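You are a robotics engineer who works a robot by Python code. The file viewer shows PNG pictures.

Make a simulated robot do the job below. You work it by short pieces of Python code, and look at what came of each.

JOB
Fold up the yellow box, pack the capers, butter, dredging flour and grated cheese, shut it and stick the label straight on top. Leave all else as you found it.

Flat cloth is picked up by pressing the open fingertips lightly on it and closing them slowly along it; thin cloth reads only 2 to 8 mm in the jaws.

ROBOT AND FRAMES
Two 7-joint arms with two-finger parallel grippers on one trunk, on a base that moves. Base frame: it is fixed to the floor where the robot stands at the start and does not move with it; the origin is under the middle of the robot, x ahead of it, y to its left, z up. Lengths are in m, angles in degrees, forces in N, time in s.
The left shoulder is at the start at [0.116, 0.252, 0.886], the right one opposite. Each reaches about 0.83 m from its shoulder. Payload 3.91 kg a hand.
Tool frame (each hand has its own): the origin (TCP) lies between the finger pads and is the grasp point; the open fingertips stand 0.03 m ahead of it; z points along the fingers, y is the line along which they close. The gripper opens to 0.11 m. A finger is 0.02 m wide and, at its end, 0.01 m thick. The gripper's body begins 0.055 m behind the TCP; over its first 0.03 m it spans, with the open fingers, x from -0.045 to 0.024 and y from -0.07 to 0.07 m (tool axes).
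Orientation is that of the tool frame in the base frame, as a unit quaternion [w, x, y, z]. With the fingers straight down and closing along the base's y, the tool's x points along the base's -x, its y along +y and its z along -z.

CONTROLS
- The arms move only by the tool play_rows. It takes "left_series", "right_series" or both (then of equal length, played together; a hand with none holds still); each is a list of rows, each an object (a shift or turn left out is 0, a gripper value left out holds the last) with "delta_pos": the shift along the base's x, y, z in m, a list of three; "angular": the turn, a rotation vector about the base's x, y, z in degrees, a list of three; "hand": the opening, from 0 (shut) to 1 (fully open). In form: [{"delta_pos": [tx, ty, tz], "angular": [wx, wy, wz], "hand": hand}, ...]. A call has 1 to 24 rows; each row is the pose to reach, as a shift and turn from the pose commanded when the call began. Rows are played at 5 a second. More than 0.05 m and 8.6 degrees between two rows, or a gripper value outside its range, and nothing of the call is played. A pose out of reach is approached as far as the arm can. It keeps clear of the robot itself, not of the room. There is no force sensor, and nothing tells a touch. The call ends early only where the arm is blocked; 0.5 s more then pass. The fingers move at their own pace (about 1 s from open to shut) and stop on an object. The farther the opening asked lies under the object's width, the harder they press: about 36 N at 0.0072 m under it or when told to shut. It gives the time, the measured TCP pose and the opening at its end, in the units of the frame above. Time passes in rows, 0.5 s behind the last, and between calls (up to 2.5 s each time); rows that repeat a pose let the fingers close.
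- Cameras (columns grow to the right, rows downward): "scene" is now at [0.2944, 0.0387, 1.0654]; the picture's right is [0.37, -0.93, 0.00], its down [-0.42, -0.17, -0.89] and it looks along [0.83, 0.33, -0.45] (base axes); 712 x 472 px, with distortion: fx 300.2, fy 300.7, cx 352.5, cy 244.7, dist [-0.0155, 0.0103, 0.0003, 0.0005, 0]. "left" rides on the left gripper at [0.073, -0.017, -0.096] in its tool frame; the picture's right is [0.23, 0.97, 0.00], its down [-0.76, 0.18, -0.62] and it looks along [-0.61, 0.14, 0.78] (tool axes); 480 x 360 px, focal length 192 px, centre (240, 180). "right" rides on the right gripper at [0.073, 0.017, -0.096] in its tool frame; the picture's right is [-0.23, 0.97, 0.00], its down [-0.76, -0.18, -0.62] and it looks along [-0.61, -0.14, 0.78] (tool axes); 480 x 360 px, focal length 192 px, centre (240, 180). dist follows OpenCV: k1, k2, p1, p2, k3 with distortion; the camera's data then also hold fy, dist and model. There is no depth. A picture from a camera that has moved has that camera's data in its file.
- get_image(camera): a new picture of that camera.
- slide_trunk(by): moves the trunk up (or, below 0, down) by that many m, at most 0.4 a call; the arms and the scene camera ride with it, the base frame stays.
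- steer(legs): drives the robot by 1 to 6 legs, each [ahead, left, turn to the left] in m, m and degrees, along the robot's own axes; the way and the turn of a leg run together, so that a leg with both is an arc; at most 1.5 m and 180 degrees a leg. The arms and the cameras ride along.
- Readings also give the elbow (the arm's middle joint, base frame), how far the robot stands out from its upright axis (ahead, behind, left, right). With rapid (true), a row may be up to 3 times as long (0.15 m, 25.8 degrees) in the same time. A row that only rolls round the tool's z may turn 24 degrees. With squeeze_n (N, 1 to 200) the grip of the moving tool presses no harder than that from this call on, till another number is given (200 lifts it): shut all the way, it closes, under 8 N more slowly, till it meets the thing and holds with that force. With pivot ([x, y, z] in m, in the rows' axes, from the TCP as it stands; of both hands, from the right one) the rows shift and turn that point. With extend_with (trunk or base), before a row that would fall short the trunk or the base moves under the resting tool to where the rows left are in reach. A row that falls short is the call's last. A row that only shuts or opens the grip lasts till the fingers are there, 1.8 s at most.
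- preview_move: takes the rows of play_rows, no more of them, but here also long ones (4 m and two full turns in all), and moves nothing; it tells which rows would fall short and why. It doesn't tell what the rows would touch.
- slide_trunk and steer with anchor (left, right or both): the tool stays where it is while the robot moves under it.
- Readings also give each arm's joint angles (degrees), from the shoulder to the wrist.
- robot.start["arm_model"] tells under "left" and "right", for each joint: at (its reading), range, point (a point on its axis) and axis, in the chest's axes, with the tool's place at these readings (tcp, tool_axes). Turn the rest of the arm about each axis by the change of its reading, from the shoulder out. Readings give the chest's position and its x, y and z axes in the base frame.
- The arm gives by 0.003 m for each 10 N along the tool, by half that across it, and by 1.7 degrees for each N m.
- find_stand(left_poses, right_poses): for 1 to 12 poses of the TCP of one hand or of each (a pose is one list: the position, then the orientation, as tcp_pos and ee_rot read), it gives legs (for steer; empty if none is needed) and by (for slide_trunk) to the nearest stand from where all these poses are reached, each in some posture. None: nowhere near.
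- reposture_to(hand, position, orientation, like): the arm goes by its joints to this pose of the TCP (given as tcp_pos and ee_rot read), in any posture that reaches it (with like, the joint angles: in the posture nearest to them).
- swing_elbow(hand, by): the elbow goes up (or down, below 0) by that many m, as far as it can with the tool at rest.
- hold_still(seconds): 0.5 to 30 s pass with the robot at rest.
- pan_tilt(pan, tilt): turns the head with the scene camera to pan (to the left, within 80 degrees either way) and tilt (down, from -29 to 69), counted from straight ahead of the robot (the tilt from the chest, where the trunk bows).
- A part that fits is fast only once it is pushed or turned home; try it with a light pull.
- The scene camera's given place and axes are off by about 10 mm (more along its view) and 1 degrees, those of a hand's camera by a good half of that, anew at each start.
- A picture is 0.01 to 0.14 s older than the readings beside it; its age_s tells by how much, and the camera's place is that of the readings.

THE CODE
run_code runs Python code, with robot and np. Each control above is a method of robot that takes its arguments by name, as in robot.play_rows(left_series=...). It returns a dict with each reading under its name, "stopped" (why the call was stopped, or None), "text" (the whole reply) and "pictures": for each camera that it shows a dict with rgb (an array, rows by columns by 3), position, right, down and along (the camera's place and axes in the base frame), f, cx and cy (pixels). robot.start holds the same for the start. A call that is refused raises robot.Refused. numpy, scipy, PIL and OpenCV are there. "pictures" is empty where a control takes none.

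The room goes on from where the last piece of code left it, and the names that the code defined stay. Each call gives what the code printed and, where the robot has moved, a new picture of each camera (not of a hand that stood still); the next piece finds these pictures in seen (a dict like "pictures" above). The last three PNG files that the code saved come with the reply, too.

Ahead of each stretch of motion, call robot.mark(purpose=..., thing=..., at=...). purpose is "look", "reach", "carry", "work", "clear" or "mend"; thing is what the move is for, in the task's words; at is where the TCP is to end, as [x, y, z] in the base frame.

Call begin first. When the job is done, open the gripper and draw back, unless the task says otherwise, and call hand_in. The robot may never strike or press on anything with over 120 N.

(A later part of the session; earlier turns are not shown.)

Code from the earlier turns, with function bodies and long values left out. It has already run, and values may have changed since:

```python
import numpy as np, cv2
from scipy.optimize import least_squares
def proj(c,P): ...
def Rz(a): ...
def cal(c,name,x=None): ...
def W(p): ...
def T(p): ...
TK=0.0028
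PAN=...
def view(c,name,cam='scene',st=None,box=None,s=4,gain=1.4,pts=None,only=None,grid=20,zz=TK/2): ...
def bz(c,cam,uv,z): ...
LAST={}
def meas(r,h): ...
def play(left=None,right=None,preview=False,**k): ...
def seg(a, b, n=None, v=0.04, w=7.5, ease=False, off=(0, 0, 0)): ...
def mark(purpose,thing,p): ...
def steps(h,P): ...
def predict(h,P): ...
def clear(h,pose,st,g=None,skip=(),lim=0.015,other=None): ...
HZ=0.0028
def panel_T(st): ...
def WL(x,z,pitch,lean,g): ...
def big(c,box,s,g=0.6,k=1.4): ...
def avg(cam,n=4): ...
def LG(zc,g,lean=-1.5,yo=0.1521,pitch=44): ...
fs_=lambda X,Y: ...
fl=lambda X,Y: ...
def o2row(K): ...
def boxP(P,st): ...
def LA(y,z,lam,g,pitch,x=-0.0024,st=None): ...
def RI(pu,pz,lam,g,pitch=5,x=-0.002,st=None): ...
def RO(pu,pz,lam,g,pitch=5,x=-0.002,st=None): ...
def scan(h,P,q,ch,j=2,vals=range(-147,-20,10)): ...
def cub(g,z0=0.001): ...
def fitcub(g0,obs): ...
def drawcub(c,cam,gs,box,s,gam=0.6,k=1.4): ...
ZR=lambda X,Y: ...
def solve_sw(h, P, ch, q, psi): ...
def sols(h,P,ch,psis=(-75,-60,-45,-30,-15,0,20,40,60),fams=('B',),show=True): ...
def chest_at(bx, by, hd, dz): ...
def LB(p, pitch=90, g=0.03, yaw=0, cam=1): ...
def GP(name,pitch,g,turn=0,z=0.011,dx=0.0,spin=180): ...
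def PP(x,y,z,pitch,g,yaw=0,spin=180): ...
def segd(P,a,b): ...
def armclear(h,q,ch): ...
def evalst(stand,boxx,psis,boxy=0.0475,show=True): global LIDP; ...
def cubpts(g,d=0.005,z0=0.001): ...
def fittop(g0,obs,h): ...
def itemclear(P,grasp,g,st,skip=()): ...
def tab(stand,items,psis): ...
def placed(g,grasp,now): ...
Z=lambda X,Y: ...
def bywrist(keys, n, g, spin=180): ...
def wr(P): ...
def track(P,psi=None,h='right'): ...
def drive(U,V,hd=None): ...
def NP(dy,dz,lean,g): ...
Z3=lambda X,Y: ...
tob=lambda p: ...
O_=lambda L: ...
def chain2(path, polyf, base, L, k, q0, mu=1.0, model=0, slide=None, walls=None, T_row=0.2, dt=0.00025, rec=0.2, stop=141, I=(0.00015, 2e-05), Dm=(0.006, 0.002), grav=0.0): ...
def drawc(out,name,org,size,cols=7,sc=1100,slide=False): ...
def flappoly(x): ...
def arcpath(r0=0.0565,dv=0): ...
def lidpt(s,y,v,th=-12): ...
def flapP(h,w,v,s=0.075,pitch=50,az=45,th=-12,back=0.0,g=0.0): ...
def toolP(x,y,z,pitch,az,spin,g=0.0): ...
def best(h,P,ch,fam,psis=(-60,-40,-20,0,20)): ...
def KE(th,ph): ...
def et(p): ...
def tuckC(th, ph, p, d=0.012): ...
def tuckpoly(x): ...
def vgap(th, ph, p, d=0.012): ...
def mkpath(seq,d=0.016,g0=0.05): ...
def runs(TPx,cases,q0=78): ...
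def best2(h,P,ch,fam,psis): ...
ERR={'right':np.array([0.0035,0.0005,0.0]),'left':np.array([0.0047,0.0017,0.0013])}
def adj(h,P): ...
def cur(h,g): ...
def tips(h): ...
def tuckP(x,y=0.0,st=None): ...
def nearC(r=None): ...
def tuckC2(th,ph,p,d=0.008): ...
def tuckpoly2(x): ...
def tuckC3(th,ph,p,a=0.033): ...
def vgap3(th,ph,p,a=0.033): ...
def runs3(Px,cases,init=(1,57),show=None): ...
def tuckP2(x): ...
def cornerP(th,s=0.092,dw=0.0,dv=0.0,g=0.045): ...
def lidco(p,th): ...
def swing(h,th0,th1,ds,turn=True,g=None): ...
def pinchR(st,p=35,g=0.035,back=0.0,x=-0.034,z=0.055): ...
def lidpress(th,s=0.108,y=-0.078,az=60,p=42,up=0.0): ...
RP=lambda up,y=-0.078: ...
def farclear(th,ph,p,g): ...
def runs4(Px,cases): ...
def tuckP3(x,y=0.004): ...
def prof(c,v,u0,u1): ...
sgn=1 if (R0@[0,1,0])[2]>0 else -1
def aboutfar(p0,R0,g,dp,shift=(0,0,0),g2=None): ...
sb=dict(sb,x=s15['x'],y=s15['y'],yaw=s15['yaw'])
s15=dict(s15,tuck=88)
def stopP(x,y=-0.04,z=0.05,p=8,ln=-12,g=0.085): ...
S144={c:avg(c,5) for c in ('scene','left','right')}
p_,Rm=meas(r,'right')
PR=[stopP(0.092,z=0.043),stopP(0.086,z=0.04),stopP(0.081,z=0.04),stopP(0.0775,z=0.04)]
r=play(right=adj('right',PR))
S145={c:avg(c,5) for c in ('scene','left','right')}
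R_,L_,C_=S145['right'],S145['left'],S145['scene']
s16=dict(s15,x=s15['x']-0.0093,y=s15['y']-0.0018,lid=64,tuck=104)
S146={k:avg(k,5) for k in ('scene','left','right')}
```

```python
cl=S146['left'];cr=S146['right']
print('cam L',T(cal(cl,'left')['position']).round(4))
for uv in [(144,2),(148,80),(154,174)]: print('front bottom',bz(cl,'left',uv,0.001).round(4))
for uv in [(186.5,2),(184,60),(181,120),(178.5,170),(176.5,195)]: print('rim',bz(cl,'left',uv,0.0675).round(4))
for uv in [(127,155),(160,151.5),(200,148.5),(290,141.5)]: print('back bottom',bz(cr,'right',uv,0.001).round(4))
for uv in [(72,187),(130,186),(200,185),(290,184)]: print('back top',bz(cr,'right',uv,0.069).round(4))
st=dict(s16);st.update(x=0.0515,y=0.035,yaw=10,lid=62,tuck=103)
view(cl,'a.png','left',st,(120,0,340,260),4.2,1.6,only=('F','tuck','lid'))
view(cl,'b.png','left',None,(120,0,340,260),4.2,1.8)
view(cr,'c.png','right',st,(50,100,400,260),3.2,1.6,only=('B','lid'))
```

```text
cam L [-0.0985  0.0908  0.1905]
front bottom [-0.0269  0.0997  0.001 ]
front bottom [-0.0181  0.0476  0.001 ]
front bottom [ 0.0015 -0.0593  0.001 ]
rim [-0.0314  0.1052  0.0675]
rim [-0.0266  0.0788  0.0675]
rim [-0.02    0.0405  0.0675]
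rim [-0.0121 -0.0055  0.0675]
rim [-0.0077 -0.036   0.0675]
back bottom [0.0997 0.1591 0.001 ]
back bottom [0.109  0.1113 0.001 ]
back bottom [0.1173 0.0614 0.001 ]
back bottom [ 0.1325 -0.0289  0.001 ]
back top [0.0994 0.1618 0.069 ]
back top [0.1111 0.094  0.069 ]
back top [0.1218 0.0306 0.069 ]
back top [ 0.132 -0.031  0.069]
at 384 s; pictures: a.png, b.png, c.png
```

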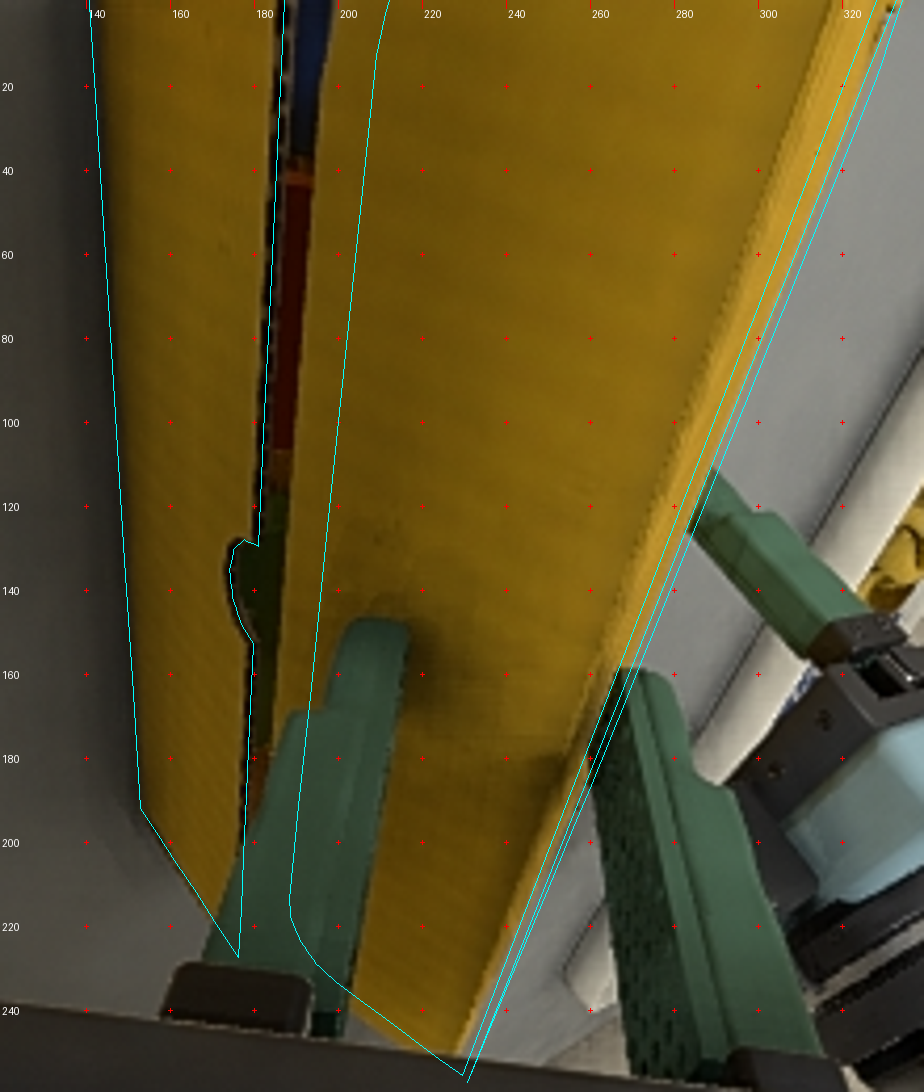

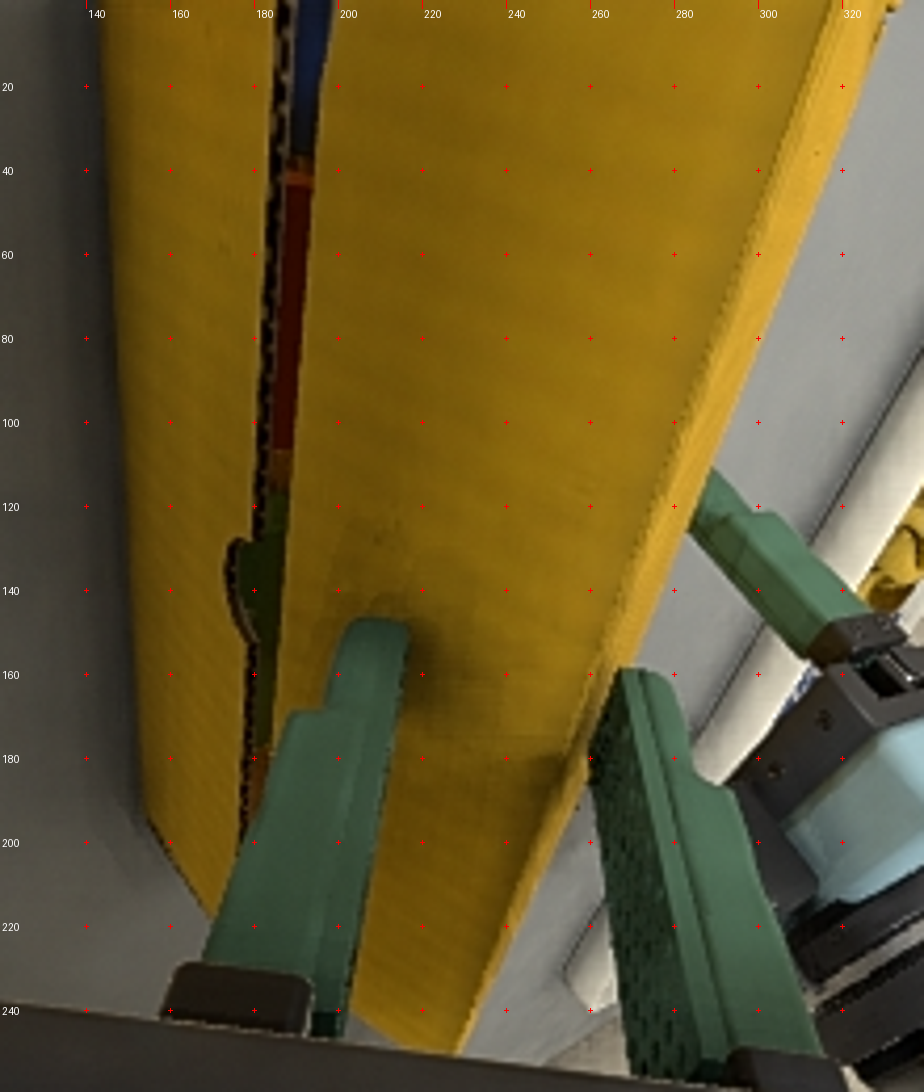

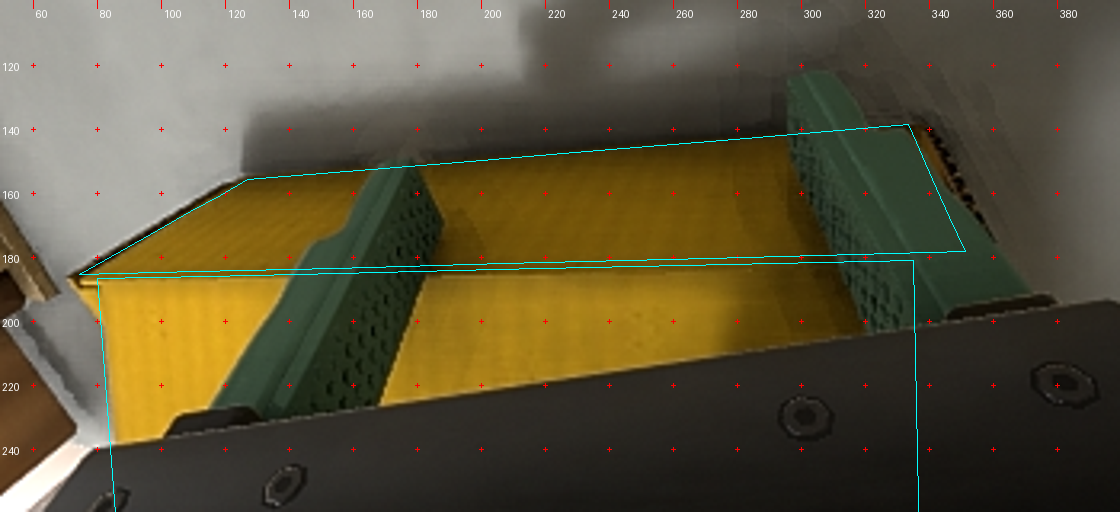

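```python
def linefit(st,keys,obs,show=True):
    # obs: (pic,cam,panel,a(x,y,z),b(x,y,z),[pixels])
    def res(x):
        s=dict(st);s.update(zip(keys,x));TT=panel_T(s);e=[]
        for c,cam,k,a,b,uvs in obs:
            P=np.linspace(a,b,60)@TT[k][0].T+TT[k][1];U=proj(cal(c,cam),W(P))
            for uv in uvs:
                i=int(np.clip(np.argmin(np.linalg.norm(U-uv,axis=1)),0,58));t=U[i+1]-U[i];t/=np.linalg.norm(t);d=np.array(uv)-U[i];e.append(t[0]*d[1]-t[1]*d[0])
        return np.r_[e,[(v-st.get(k,0))/(0.02 if k in 'xyz' else 30) for k,v in zip(keys,x)]]
    so=least_squares(res,[st.get(k,0) for k in keys],x_scale=[0.001 if k in 'xyz' else 1 for k in keys],diff_step=None);s=dict(st);s.update(zip(keys,map(float,so.x)))
    if show: print({k:round(s[k],4 if k in 'xyz' else 1) for k in keys},np.round(so.fun[:-len(keys)],1).tolist())
    return s
print(TK,HZ)
obs=[(cl,'left','F',(-0.1328,-0.11,TK),(-0.1328,0.11,TK),[(189.5,2),(185.5,60),(182.5,110),(179.5,170)]),
     (cl,'left','F',(-0.0675,-0.11,0),(-0.0675,0.11,0),[(143.5,2),(148.5,100),(153.5,190)]),
     (cl,'left','tuck',(0.322,-0.08,0),(0.322,0.08,0),[(194,40),(189.5,100),(186,150),(184.3,175)]),
     (cl,'left','tuck',(0.264,-0.1,0),(0.264,0.1,0),[(317,2),(299,50),(281,100),(246,200),(228,248)]),
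     (cr,'right','B',(0.0675,-0.11,0),(0.0675,0.11,0),[(130,155),(160,152.5),(200,149),(290,141.8)])]
s17=linefit(st,['x','yaw','lid','tuck','F'],obs)
TT=panel_T(s17)
def pp(k,p,TT=TT,s=s17): return (Rz(-s['yaw'])@(TT[k][0]@np.array(p)+TT[k][1]-[s['x'],s['y'],0])).round(4)
print('tip outer',pp('tuck',[0.322,0,0]),'tip inner',pp('tuck',[0.322,0,TK]),'crease outer',pp('tuck',[0.264,0,0]),pp('lid',[0.264,0,0]),'rim inner',pp('F',[-0.1328,0,TK]),'rim outer',pp('F',[-0.1328,0,0]))
sb.update(x=s17['x'],y=s17['y'],yaw=s17['yaw']);Rb=Rz(sb['yaw'])
print(nearC())
view(cl,'a.png','left',s17,(120,0,340,260),4.2,1.6,only=('F','tuck','lid'),zz=0)
```

```text
0.0028 0.0028
{'x': 0.0525, 'yaw': 9.7, 'lid': 64.0, 'tuck': 96.2, 'F': 88.0} [0.6, -0.2, -0.5, -0.1, 2.7, 1.8, 1.4, -0.1, -0.1, 0.1, 0.3, 0.1, -0.5, -0.3, 0.8, 0.3, -2.0, -1.9, -1.7, -1.9]
tip outer [-0.0701  0.      0.0763] tip inner [-0.0675  0.      0.0753] crease outer [-0.0489  0.      0.1303] [-0.045   0.      0.1318] rim inner [-0.0698  0.      0.0681] rim outer [-0.0726 -0.      0.068 ]
(array([-0.0573,  0.004 ,  0.1033]), array([-0.031 ,  0.0044,  0.1264]), np.float64(41.25230082452048))
at 384 s; pictures: a.png
```

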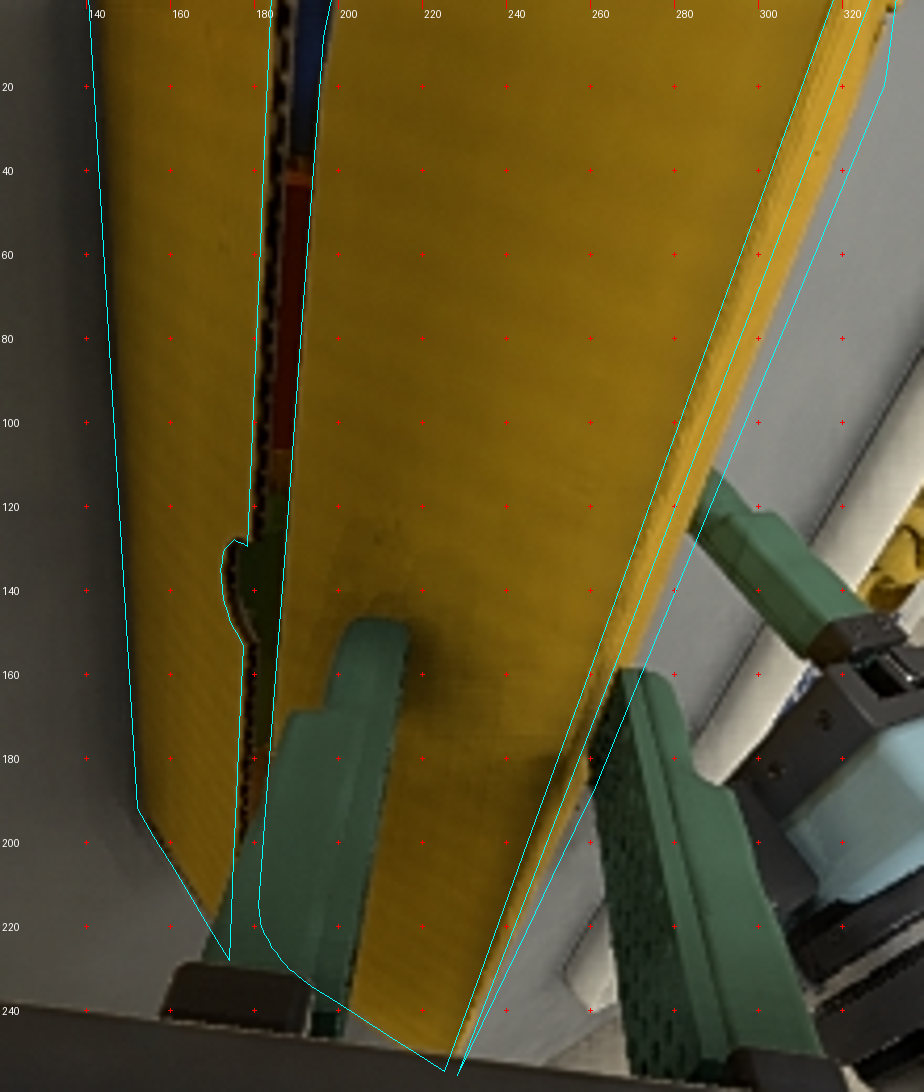

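```python
g=0.035
P1=swing('left',64,66,0.003,True,g)
mark('work','tuck of the yellow box',P1[0])
r=play(left=adj('left',seg(cur('left',g),P1,n=3)))
print(nearC())
S147={k:avg(k,4) for k in ('left','right')}
view(S147['left'],'a.png','left',None,(120,0,340,260),4.2,1.8)
view(S147['right'],'c.png','right',s17,(50,100,400,260),3.2,1.6,only=('B','lid'))
```

```text
t 384.7 stopped None
  left tcp [-0.0116  0.0277  0.1312] tip [0.0086 0.0308 0.1092] err mm [3.7 0.9 3.6] deg [-0.7 -0.4 -0.9] gap 0.0349 
     q [90.1, -3.3, -95.0, 91.8, 29.5, -97.1, 13.4] elbow [-0.14  0.32  0.3 ]
  right tcp [0.1391 0.0044 0.071 ] tip [0.1419 0.0113 0.042 ] err mm [6.4 1.1 1.9] deg [ 0.  -0.1 -0.6] gap 0.085 
     q [92.6, 18.1, -87.3, 56.8, -94.6, 66.6, 27.5] elbow [-0.13 -0.21  0.31]
(array([-0.0569,  0.0032,  0.0973]), array([-0.0312,  0.0034,  0.121 ]), np.float64(42.78420082501465))
at 385 s; pictures: scene, left, a.png, c.png
```

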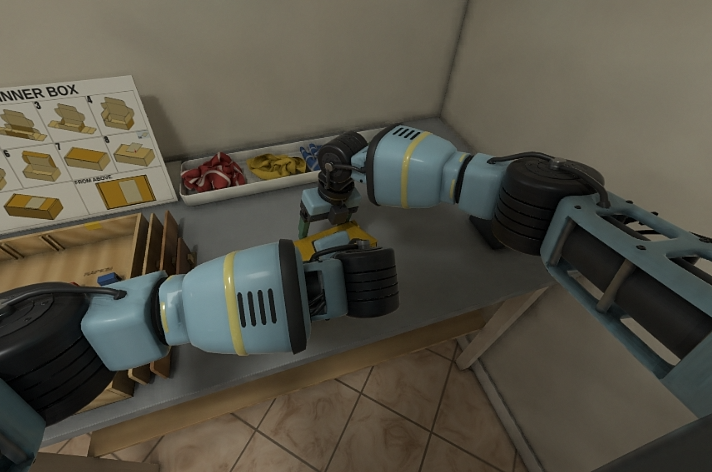

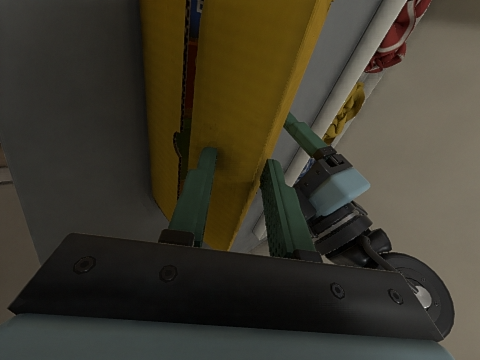

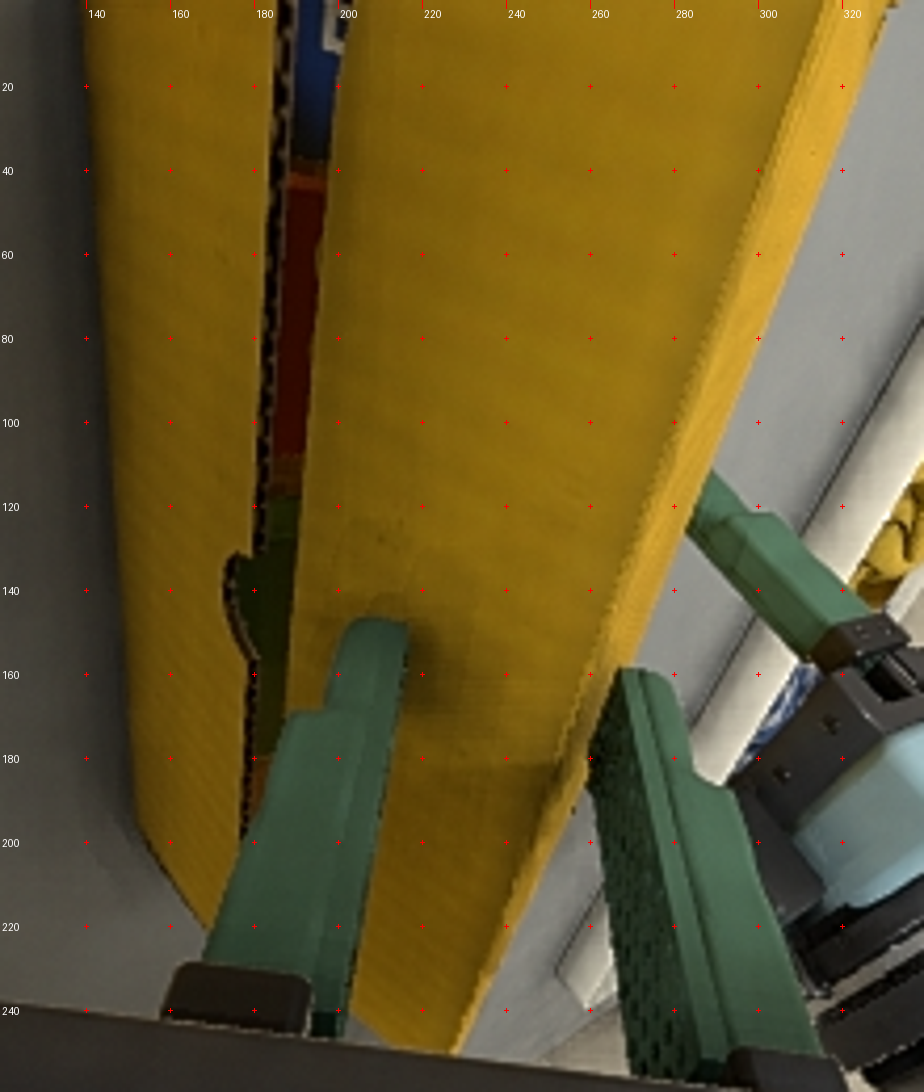

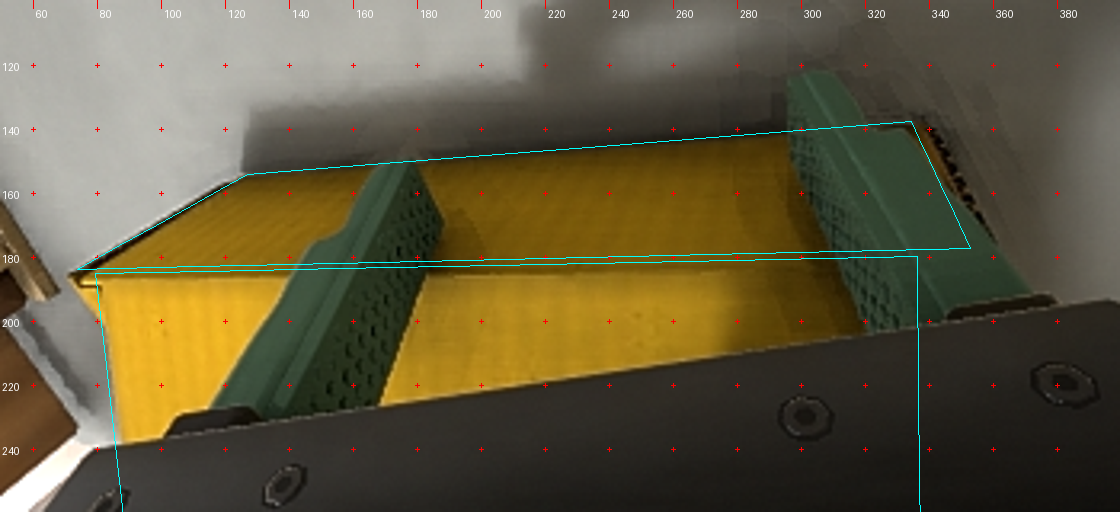

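```python
cl=S147['left']
obs=[(cl,'left','F',(-0.1328,-0.11,TK),(-0.1328,0.11,TK),[(190,2),(186,60),(183.5,110),(180,170)]),
     (cl,'left','F',(-0.0675,-0.11,0),(-0.0675,0.11,0),[(139.5,2),(146.5,100),(151.5,190)]),
     (cl,'left','tuck',(0.322,-0.08,0),(0.322,0.08,0),[(197.5,40),(192.5,100),(189,150),(187.8,168)]),
     (cl,'left','tuck',(0.264,-0.1,0),(0.264,0.1,0),[(315,2),(297.5,50),(280,100),(245,200),(227,248)])]
s18=linefit(s17,['lid','tuck','F'],obs);TT=panel_T(s18)
print('tip outer',pp('tuck',[0.322,0,0],TT,s18),'rim inner',pp('F',[-0.1328,0,TK],TT,s18))
tipx=pp('tuck',[0.322,0,0],TT,s18)[0]-pp('F',[-0.1328,0,TK],TT,s18)[0]
if tipx>0.003:
    P=[swing('left',66,t,0.0,True,g) for t in (68,70.5,73)]
    mark('work','tuck of the yellow box',P[-1][0])
    r=play(left=adj('left',P));print(nearC())
    S148={k:avg(k,4) for k in ('left','right')}
    view(S148['left'],'a.png','left',None,(120,0,340,260),4.2,1.8)
```

```text
{'lid': 66.0, 'tuck': 101.2, 'F': 86.9} [0.6, -0.3, -0.1, -0.4, 1.0, 1.2, -0.0, -0.2, -0.3, 0.2, 0.5, 0.1, -0.3, -0.0, 0.6, -0.3]
tip outer [-0.0655 -0.      0.0696] rim inner [-0.071 -0.     0.068]
t 385.8 stopped None
  left tcp [-0.0179  0.0269  0.1152] tip [0.0048 0.0305 0.0959] err mm [3.8 1.2 4.2] deg [-0.3 -0.5 -1.1] gap 0.0348 
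     q [88.7, -4.6, -100.4, 92.1, 21.8, -98.3, 17.6] elbow [-0.15  0.31  0.29]
  right tcp [0.139  0.0044 0.071 ] tip [0.1419 0.0113 0.042 ] err mm [6.3 1.1 1.9] deg [ 0.  -0.1 -0.6] gap 0.0849 
     q [92.5, 18.1, -87.3, 56.9, -94.6, 66.6, 27.5] elbow [-0.13 -0.21  0.31]
(array([-0.059 ,  0.0036,  0.0826]), array([-0.0366,  0.0037,  0.1092]), np.float64(49.93660770408931))
at 386 s; pictures: scene, left, a.png
```

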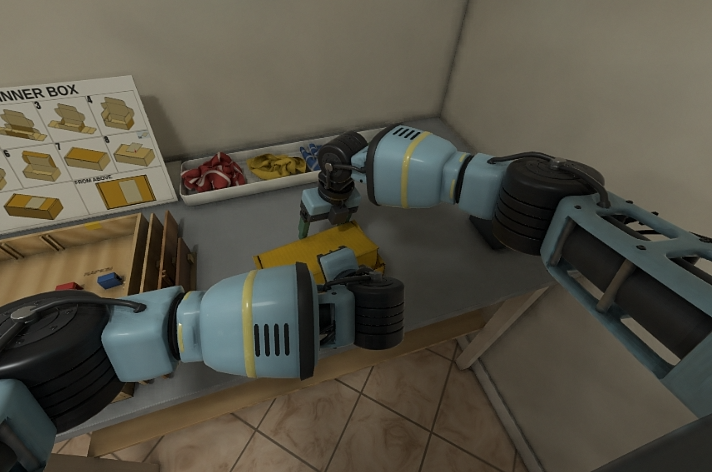

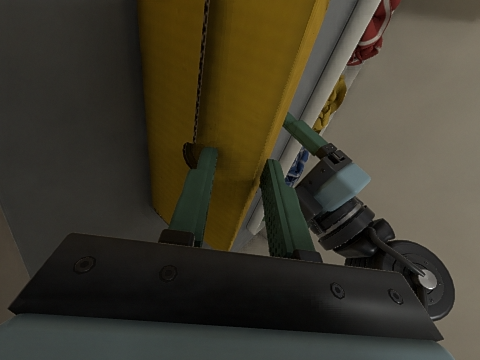

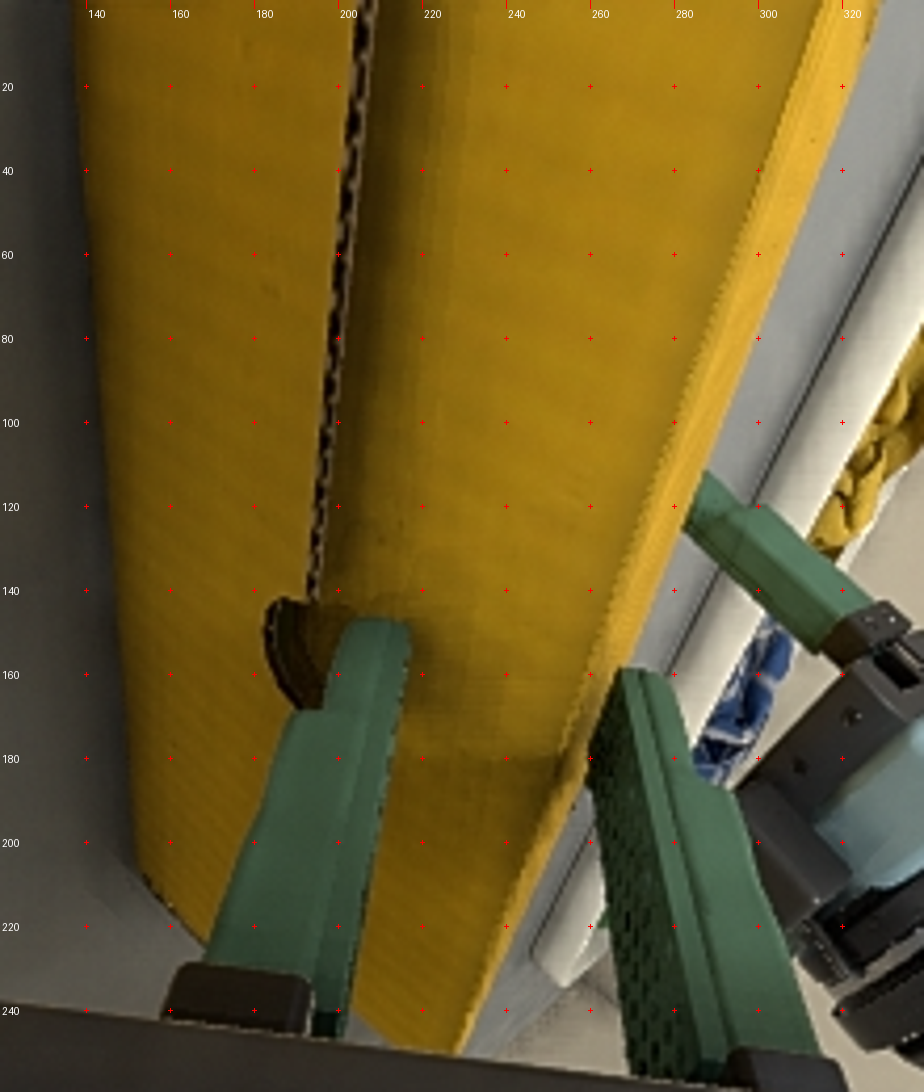

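```python
p0,R0,_=cur('left',g);print(sgn,tob(p0+R0@[0,sgn*g/2,0.03]),tob(p0+R0@[0,-sgn*g/2,0.03]))
f0=tob(p0+R0@[0,sgn*g/2,0.03])
keys=[(-0.0368,0.1055,44,0.035),(-0.0372,0.1015,37,0.038),(-0.038,0.097,30,0.045),(-0.0388,0.091,25,0.05),(-0.0395,0.084,23,0.05),(-0.040,0.077,22,0.05),(-0.0402,0.0725,22,0.05)]
pit0=np.degrees(np.arccos(-R0[2,2]))
P=[aboutfar(p0,R0,g,k[2]-pit0,(k[0]-f0[0],0,k[1]-f0[2]),k[3]) for k in keys]
predict('left',adj('left',P))
s19=dict(s18);s19.update(lid=90,tuck=90)
for x in P:
    print(tob(x[0]+x[1]@[0,-sgn*x[2]/2,0.03]),clear('left',x,s19,skip=('lid','tuck','dL','dR'),other=cur('right',0.085)))
print(steps([cur('left',g)]+P) if 'steps' in globals() else '')
```

```text
1 [-0.0353  0.005   0.1072] [-0.058   0.0046  0.0806]
left err 0.0 margin [ 78.  18.  49.  53. 112.  17. 156.] step 7.0 end [ 92.  -3. -96.  84.  52. -88.  10.] elbow end [-0.14  0.31  0.31] y range 0.31 0.32
[-0.0619  0.0046  0.0812] F:f-tip:6
[-0.0675  0.0046  0.0786] F:f-tip:4
[-0.0769  0.0045  0.0745] F:f-tip:7
[-0.0841  0.0045  0.0699] F:f-tip:11
[-0.0855  0.0045  0.0645] F:f-tip:12 OTHER:rail:40
[-0.0863  0.0045  0.0583] F:f-tip:13 OTHER:rail:40
[-0.0865  0.0045  0.0538] F:f-tip:13
Traceback (most recent call last):
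  File "code365", line 10, in <module>
    print(steps([cur('left',g)]+P) if 'steps' in globals() else '')
          ~~~~~^^^^^^^^^^^^^^^^^^^
TypeError: steps() missing 1 required positional argument: 'P'
at 386 s; pictures: none, as the robot has not moved
```

```python
mark('work','lid of the yellow box',P[-1][0])
r=play(left=adj('left',P));print(nearC())
S149={k:avg(k,4) for k in ('scene','left','right')}
view(S149['left'],'a.png','left',None,(100,0,380,280),3.6,1.8)
view(S149['right'],'c.png','right',None,(50,100,400,260),3.2,1.6)
view(S149['scene'],'b.png','scene',None,(230,190,420,340),5,1.4)
```

```text
t 387.5 stopped None
  left tcp [-0.0215  0.0272  0.0913] tip [-0.01    0.0291  0.0637] err mm [5.2 2.4 2.7] deg [-0.4 -1.  -0.4] gap 0.0497 
     q [85.4, -2.5, -88.3, 84.6, 43.6, -92.1, 4.8] elbow [-0.15  0.32  0.27]
  right tcp [0.1363 0.0044 0.0688] tip [0.139  0.0113 0.0397] err mm [ 3.6  1.1 -0.3] deg [ 0.  -0.  -0.2] gap 0.085 
     q [92.4, 18.1, -87.4, 56.9, -94.6, 66.8, 27.1] elbow [-0.13 -0.21  0.31]
(array([-0.0855,  0.0045,  0.054 ]), array([-0.0397,  0.0049,  0.0733]), np.float64(22.920784488674474))
at 387 s; pictures: scene, left, a.png, c.png, b.png
```

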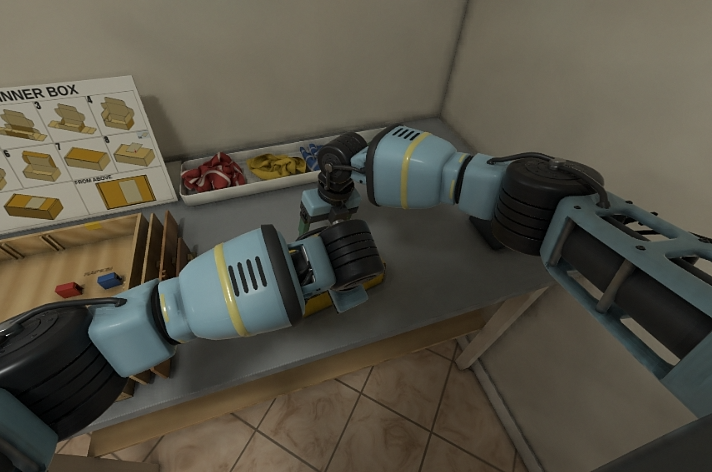

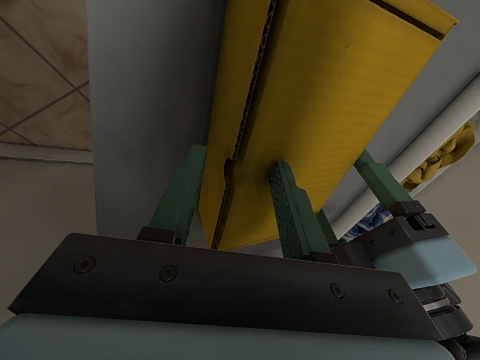

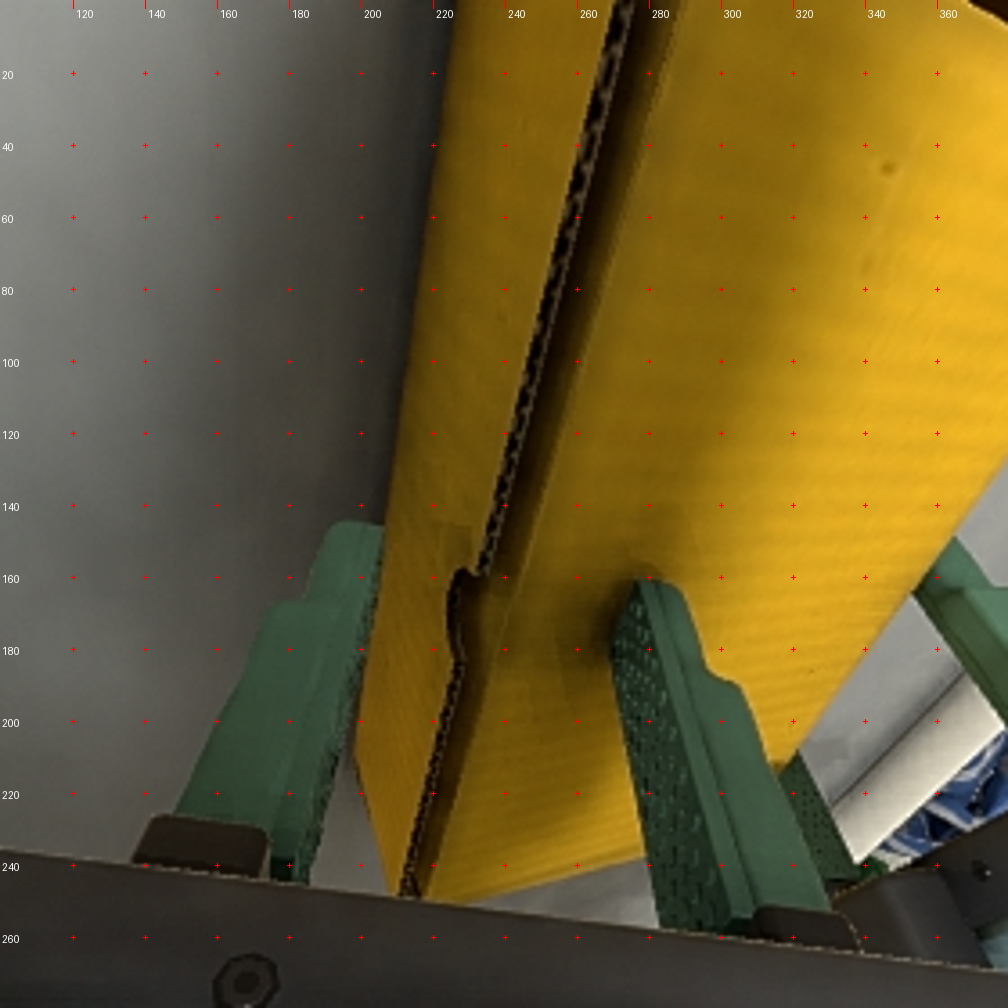

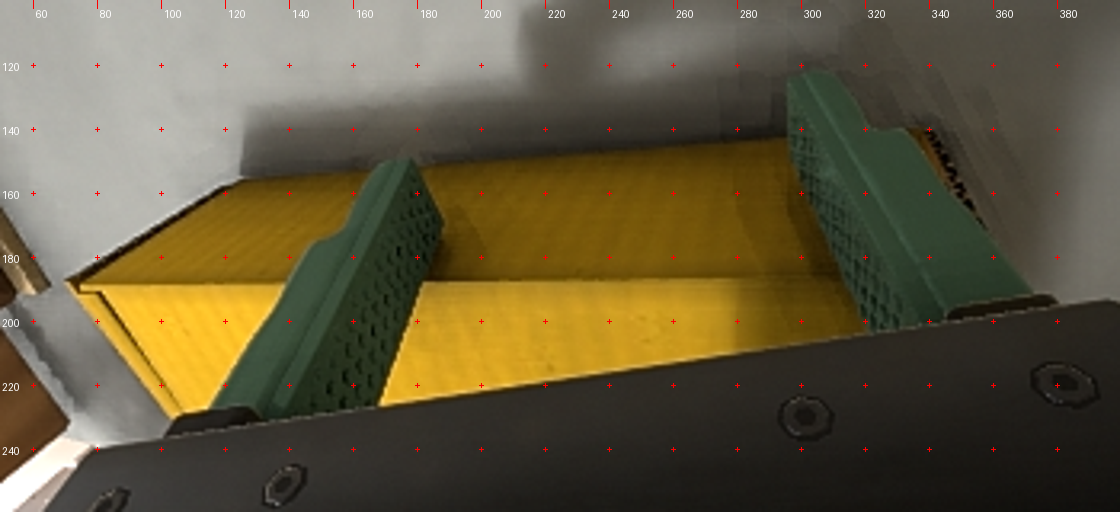

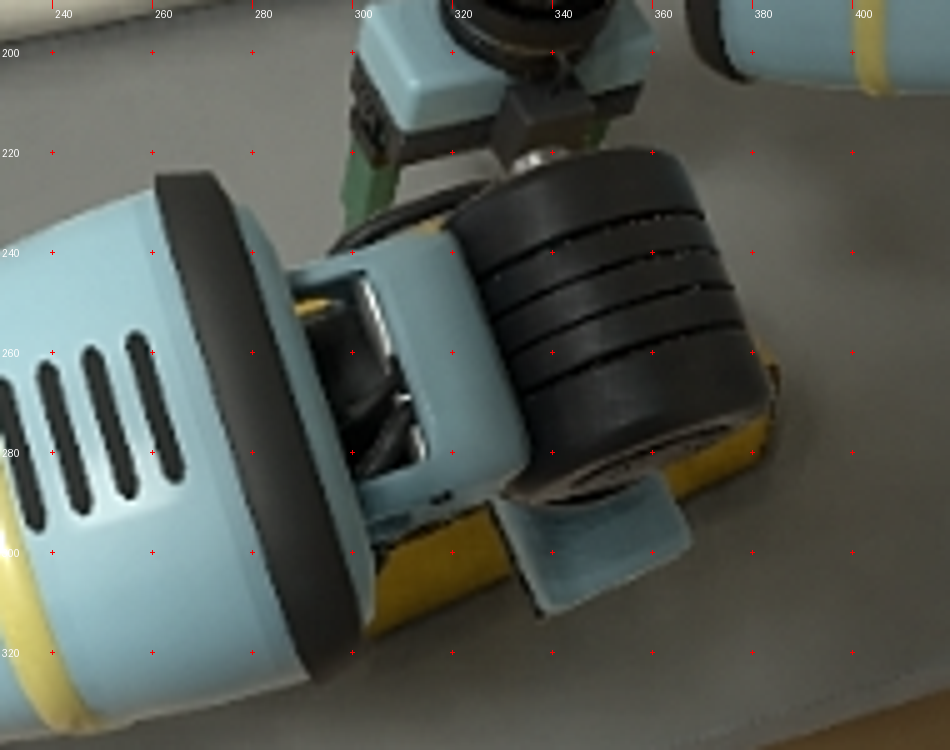

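```python
cl=S149['left'];cr=S149['right']
print(LAST['r']['text'][:1500])
view(cl,'a.png','left',None,(200,0,480,280),3.6,1.6)
obs=[(cl,'left','F',(-0.1328,-0.11,TK),(-0.1328,0.11,TK),[(276,2),(256,80),(240,145),(225,210),(217,245)]),
     (cl,'left','F',(-0.0675,-0.11,0),(-0.0675,0.11,0),[(226.5,2),(216,80),(206.5,143)]),
     (cl,'left','lid',(0.264,-0.1,0),(0.264,0.1,0),[(289,2),(263,90),(243,160),(220,245)]),
     (cl,'left','lid',(0.1335,-0.1,0),(0.1335,0.1,0),[(379,128),(355,162),(322,206)])]
s20=linefit(s19,['x','yaw','lid','F'],obs)
view(cl,'b.png','left',s20,(200,0,480,280),3.6,1.6,only=('F','lid','sL','sR'),zz=0)
```

```text
t: 387.5
left_tcp_pos: [0.6862, 0.1307, 0.8901]
left_ee_rot: [0.096, 0.463, 0.864, 0.174]
left_finger_gap: 0.0497
left_joint angles: [85.4, -2.5, -88.3, 84.6, 43.6, -92.1, 4.8]
left_elbow: [0.4505, 0.3478, 1.0714]
right_tcp_pos: [0.84, 0.1726, 0.8676]
right_ee_rot: [-0.121, 0.946, 0.3, 0.034]
right_finger_gap: 0.085
right_joint angles: [92.4, 18.1, -87.4, 56.9, -94.6, 66.8, 27.1]
right_elbow: [0.6826, -0.1314, 1.1138]
left joints allow a turn about the tool's z of: [190.0, -180.0]
trunk travel left (down, up): [-0.461, 0.054]
robot x, y, heading: [0.229, 0.0115, 24.9]
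stands out: [0.714, 0.28, 0.309, 0.396]
chest position: [0.2476, 0.0231, 1.2115]
chest axes: [[0.8586, 0.3986, -0.3225], [-0.421, 0.907, 0.0001], [0.2926, 0.1357, 0.9466]]
head pan, tilt: [-18.0, 49.9]
{'x': 0.0503, 'yaw': 10.5, 'lid': 95.0, 'F': 88.3} [-0.7, -0.8, -0.3, 1.2, 2.1, 2.2, 1.7, 0.2, 0.7, -0.4, -0.6, 0.4, -4.7, -3.7, -3.9]
at 387 s; pictures: a.png, b.png
```

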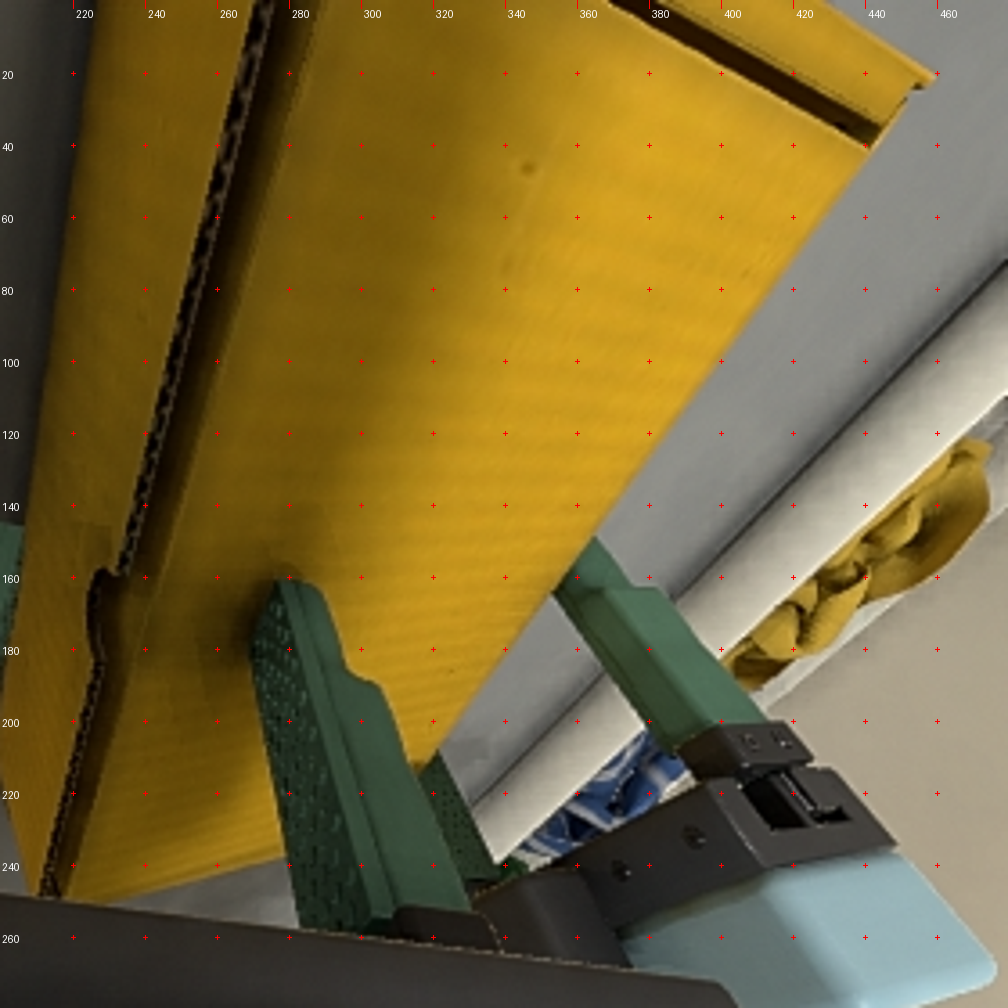

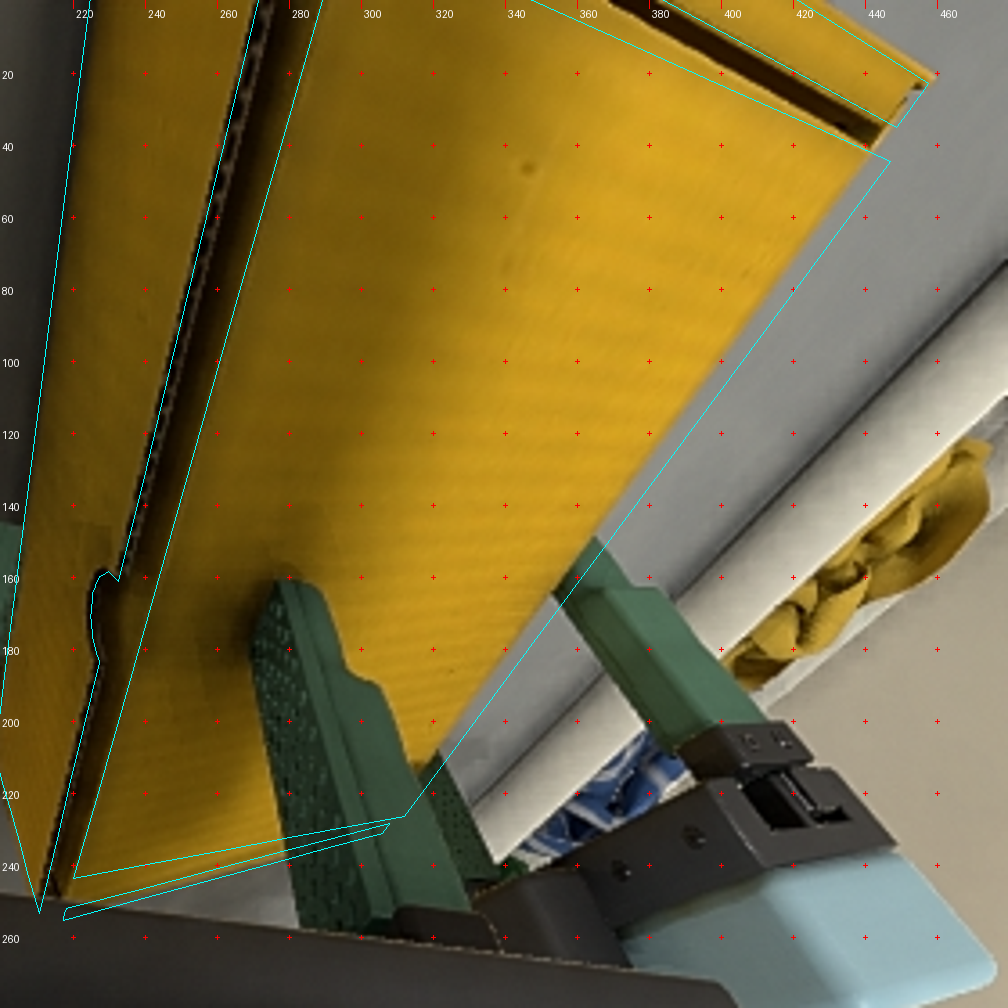

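```python
g=0.05;c0=cur('left',g)
Pd=[(c0[0]+[0,0,-0.003],c0[1],g)]*2
Pu=[(c0[0]+[0,0,dz],c0[1],g) for dz in (0.002,0.008,0.013)]
mark('work','lid of the yellow box',Pd[-1][0])
r=play(left=adj('left',Pd+Pu));print(nearC())
S150={k:avg(k,4) for k in ('scene','left','right')}
view(S150['left'],'a.png','left',None,(200,0,480,280),3.6,1.6)
view(S150['right'],'c.png','right',None,(50,100,400,260),3.2,1.6)
```

```text
t 388.8 stopped None
  left tcp [-0.0228  0.0261  0.1042] tip [-0.0113  0.028   0.0765] err mm [3.9 1.3 2.6] deg [-0.5 -0.9 -0.5] gap 0.0496 
     q [86.4, -2.6, -87.1, 85.4, 44.5, -93.5, 4.6] elbow [-0.14  0.32  0.28]
  right tcp [0.1366 0.0046 0.0689] tip [0.1393 0.0115 0.0398] err mm [ 3.9  1.3 -0.2] deg [ 0.  -0.  -0.2] gap 0.085 
     q [92.5, 18.1, -87.4, 56.9, -94.6, 66.8, 27.1] elbow [-0.13 -0.21  0.31]
(array([-0.087 ,  0.0037,  0.0669]), array([-0.0413,  0.004 ,  0.0862]), np.float64(22.811805111839302))
at 389 s; pictures: scene, left, a.png, c.png
```

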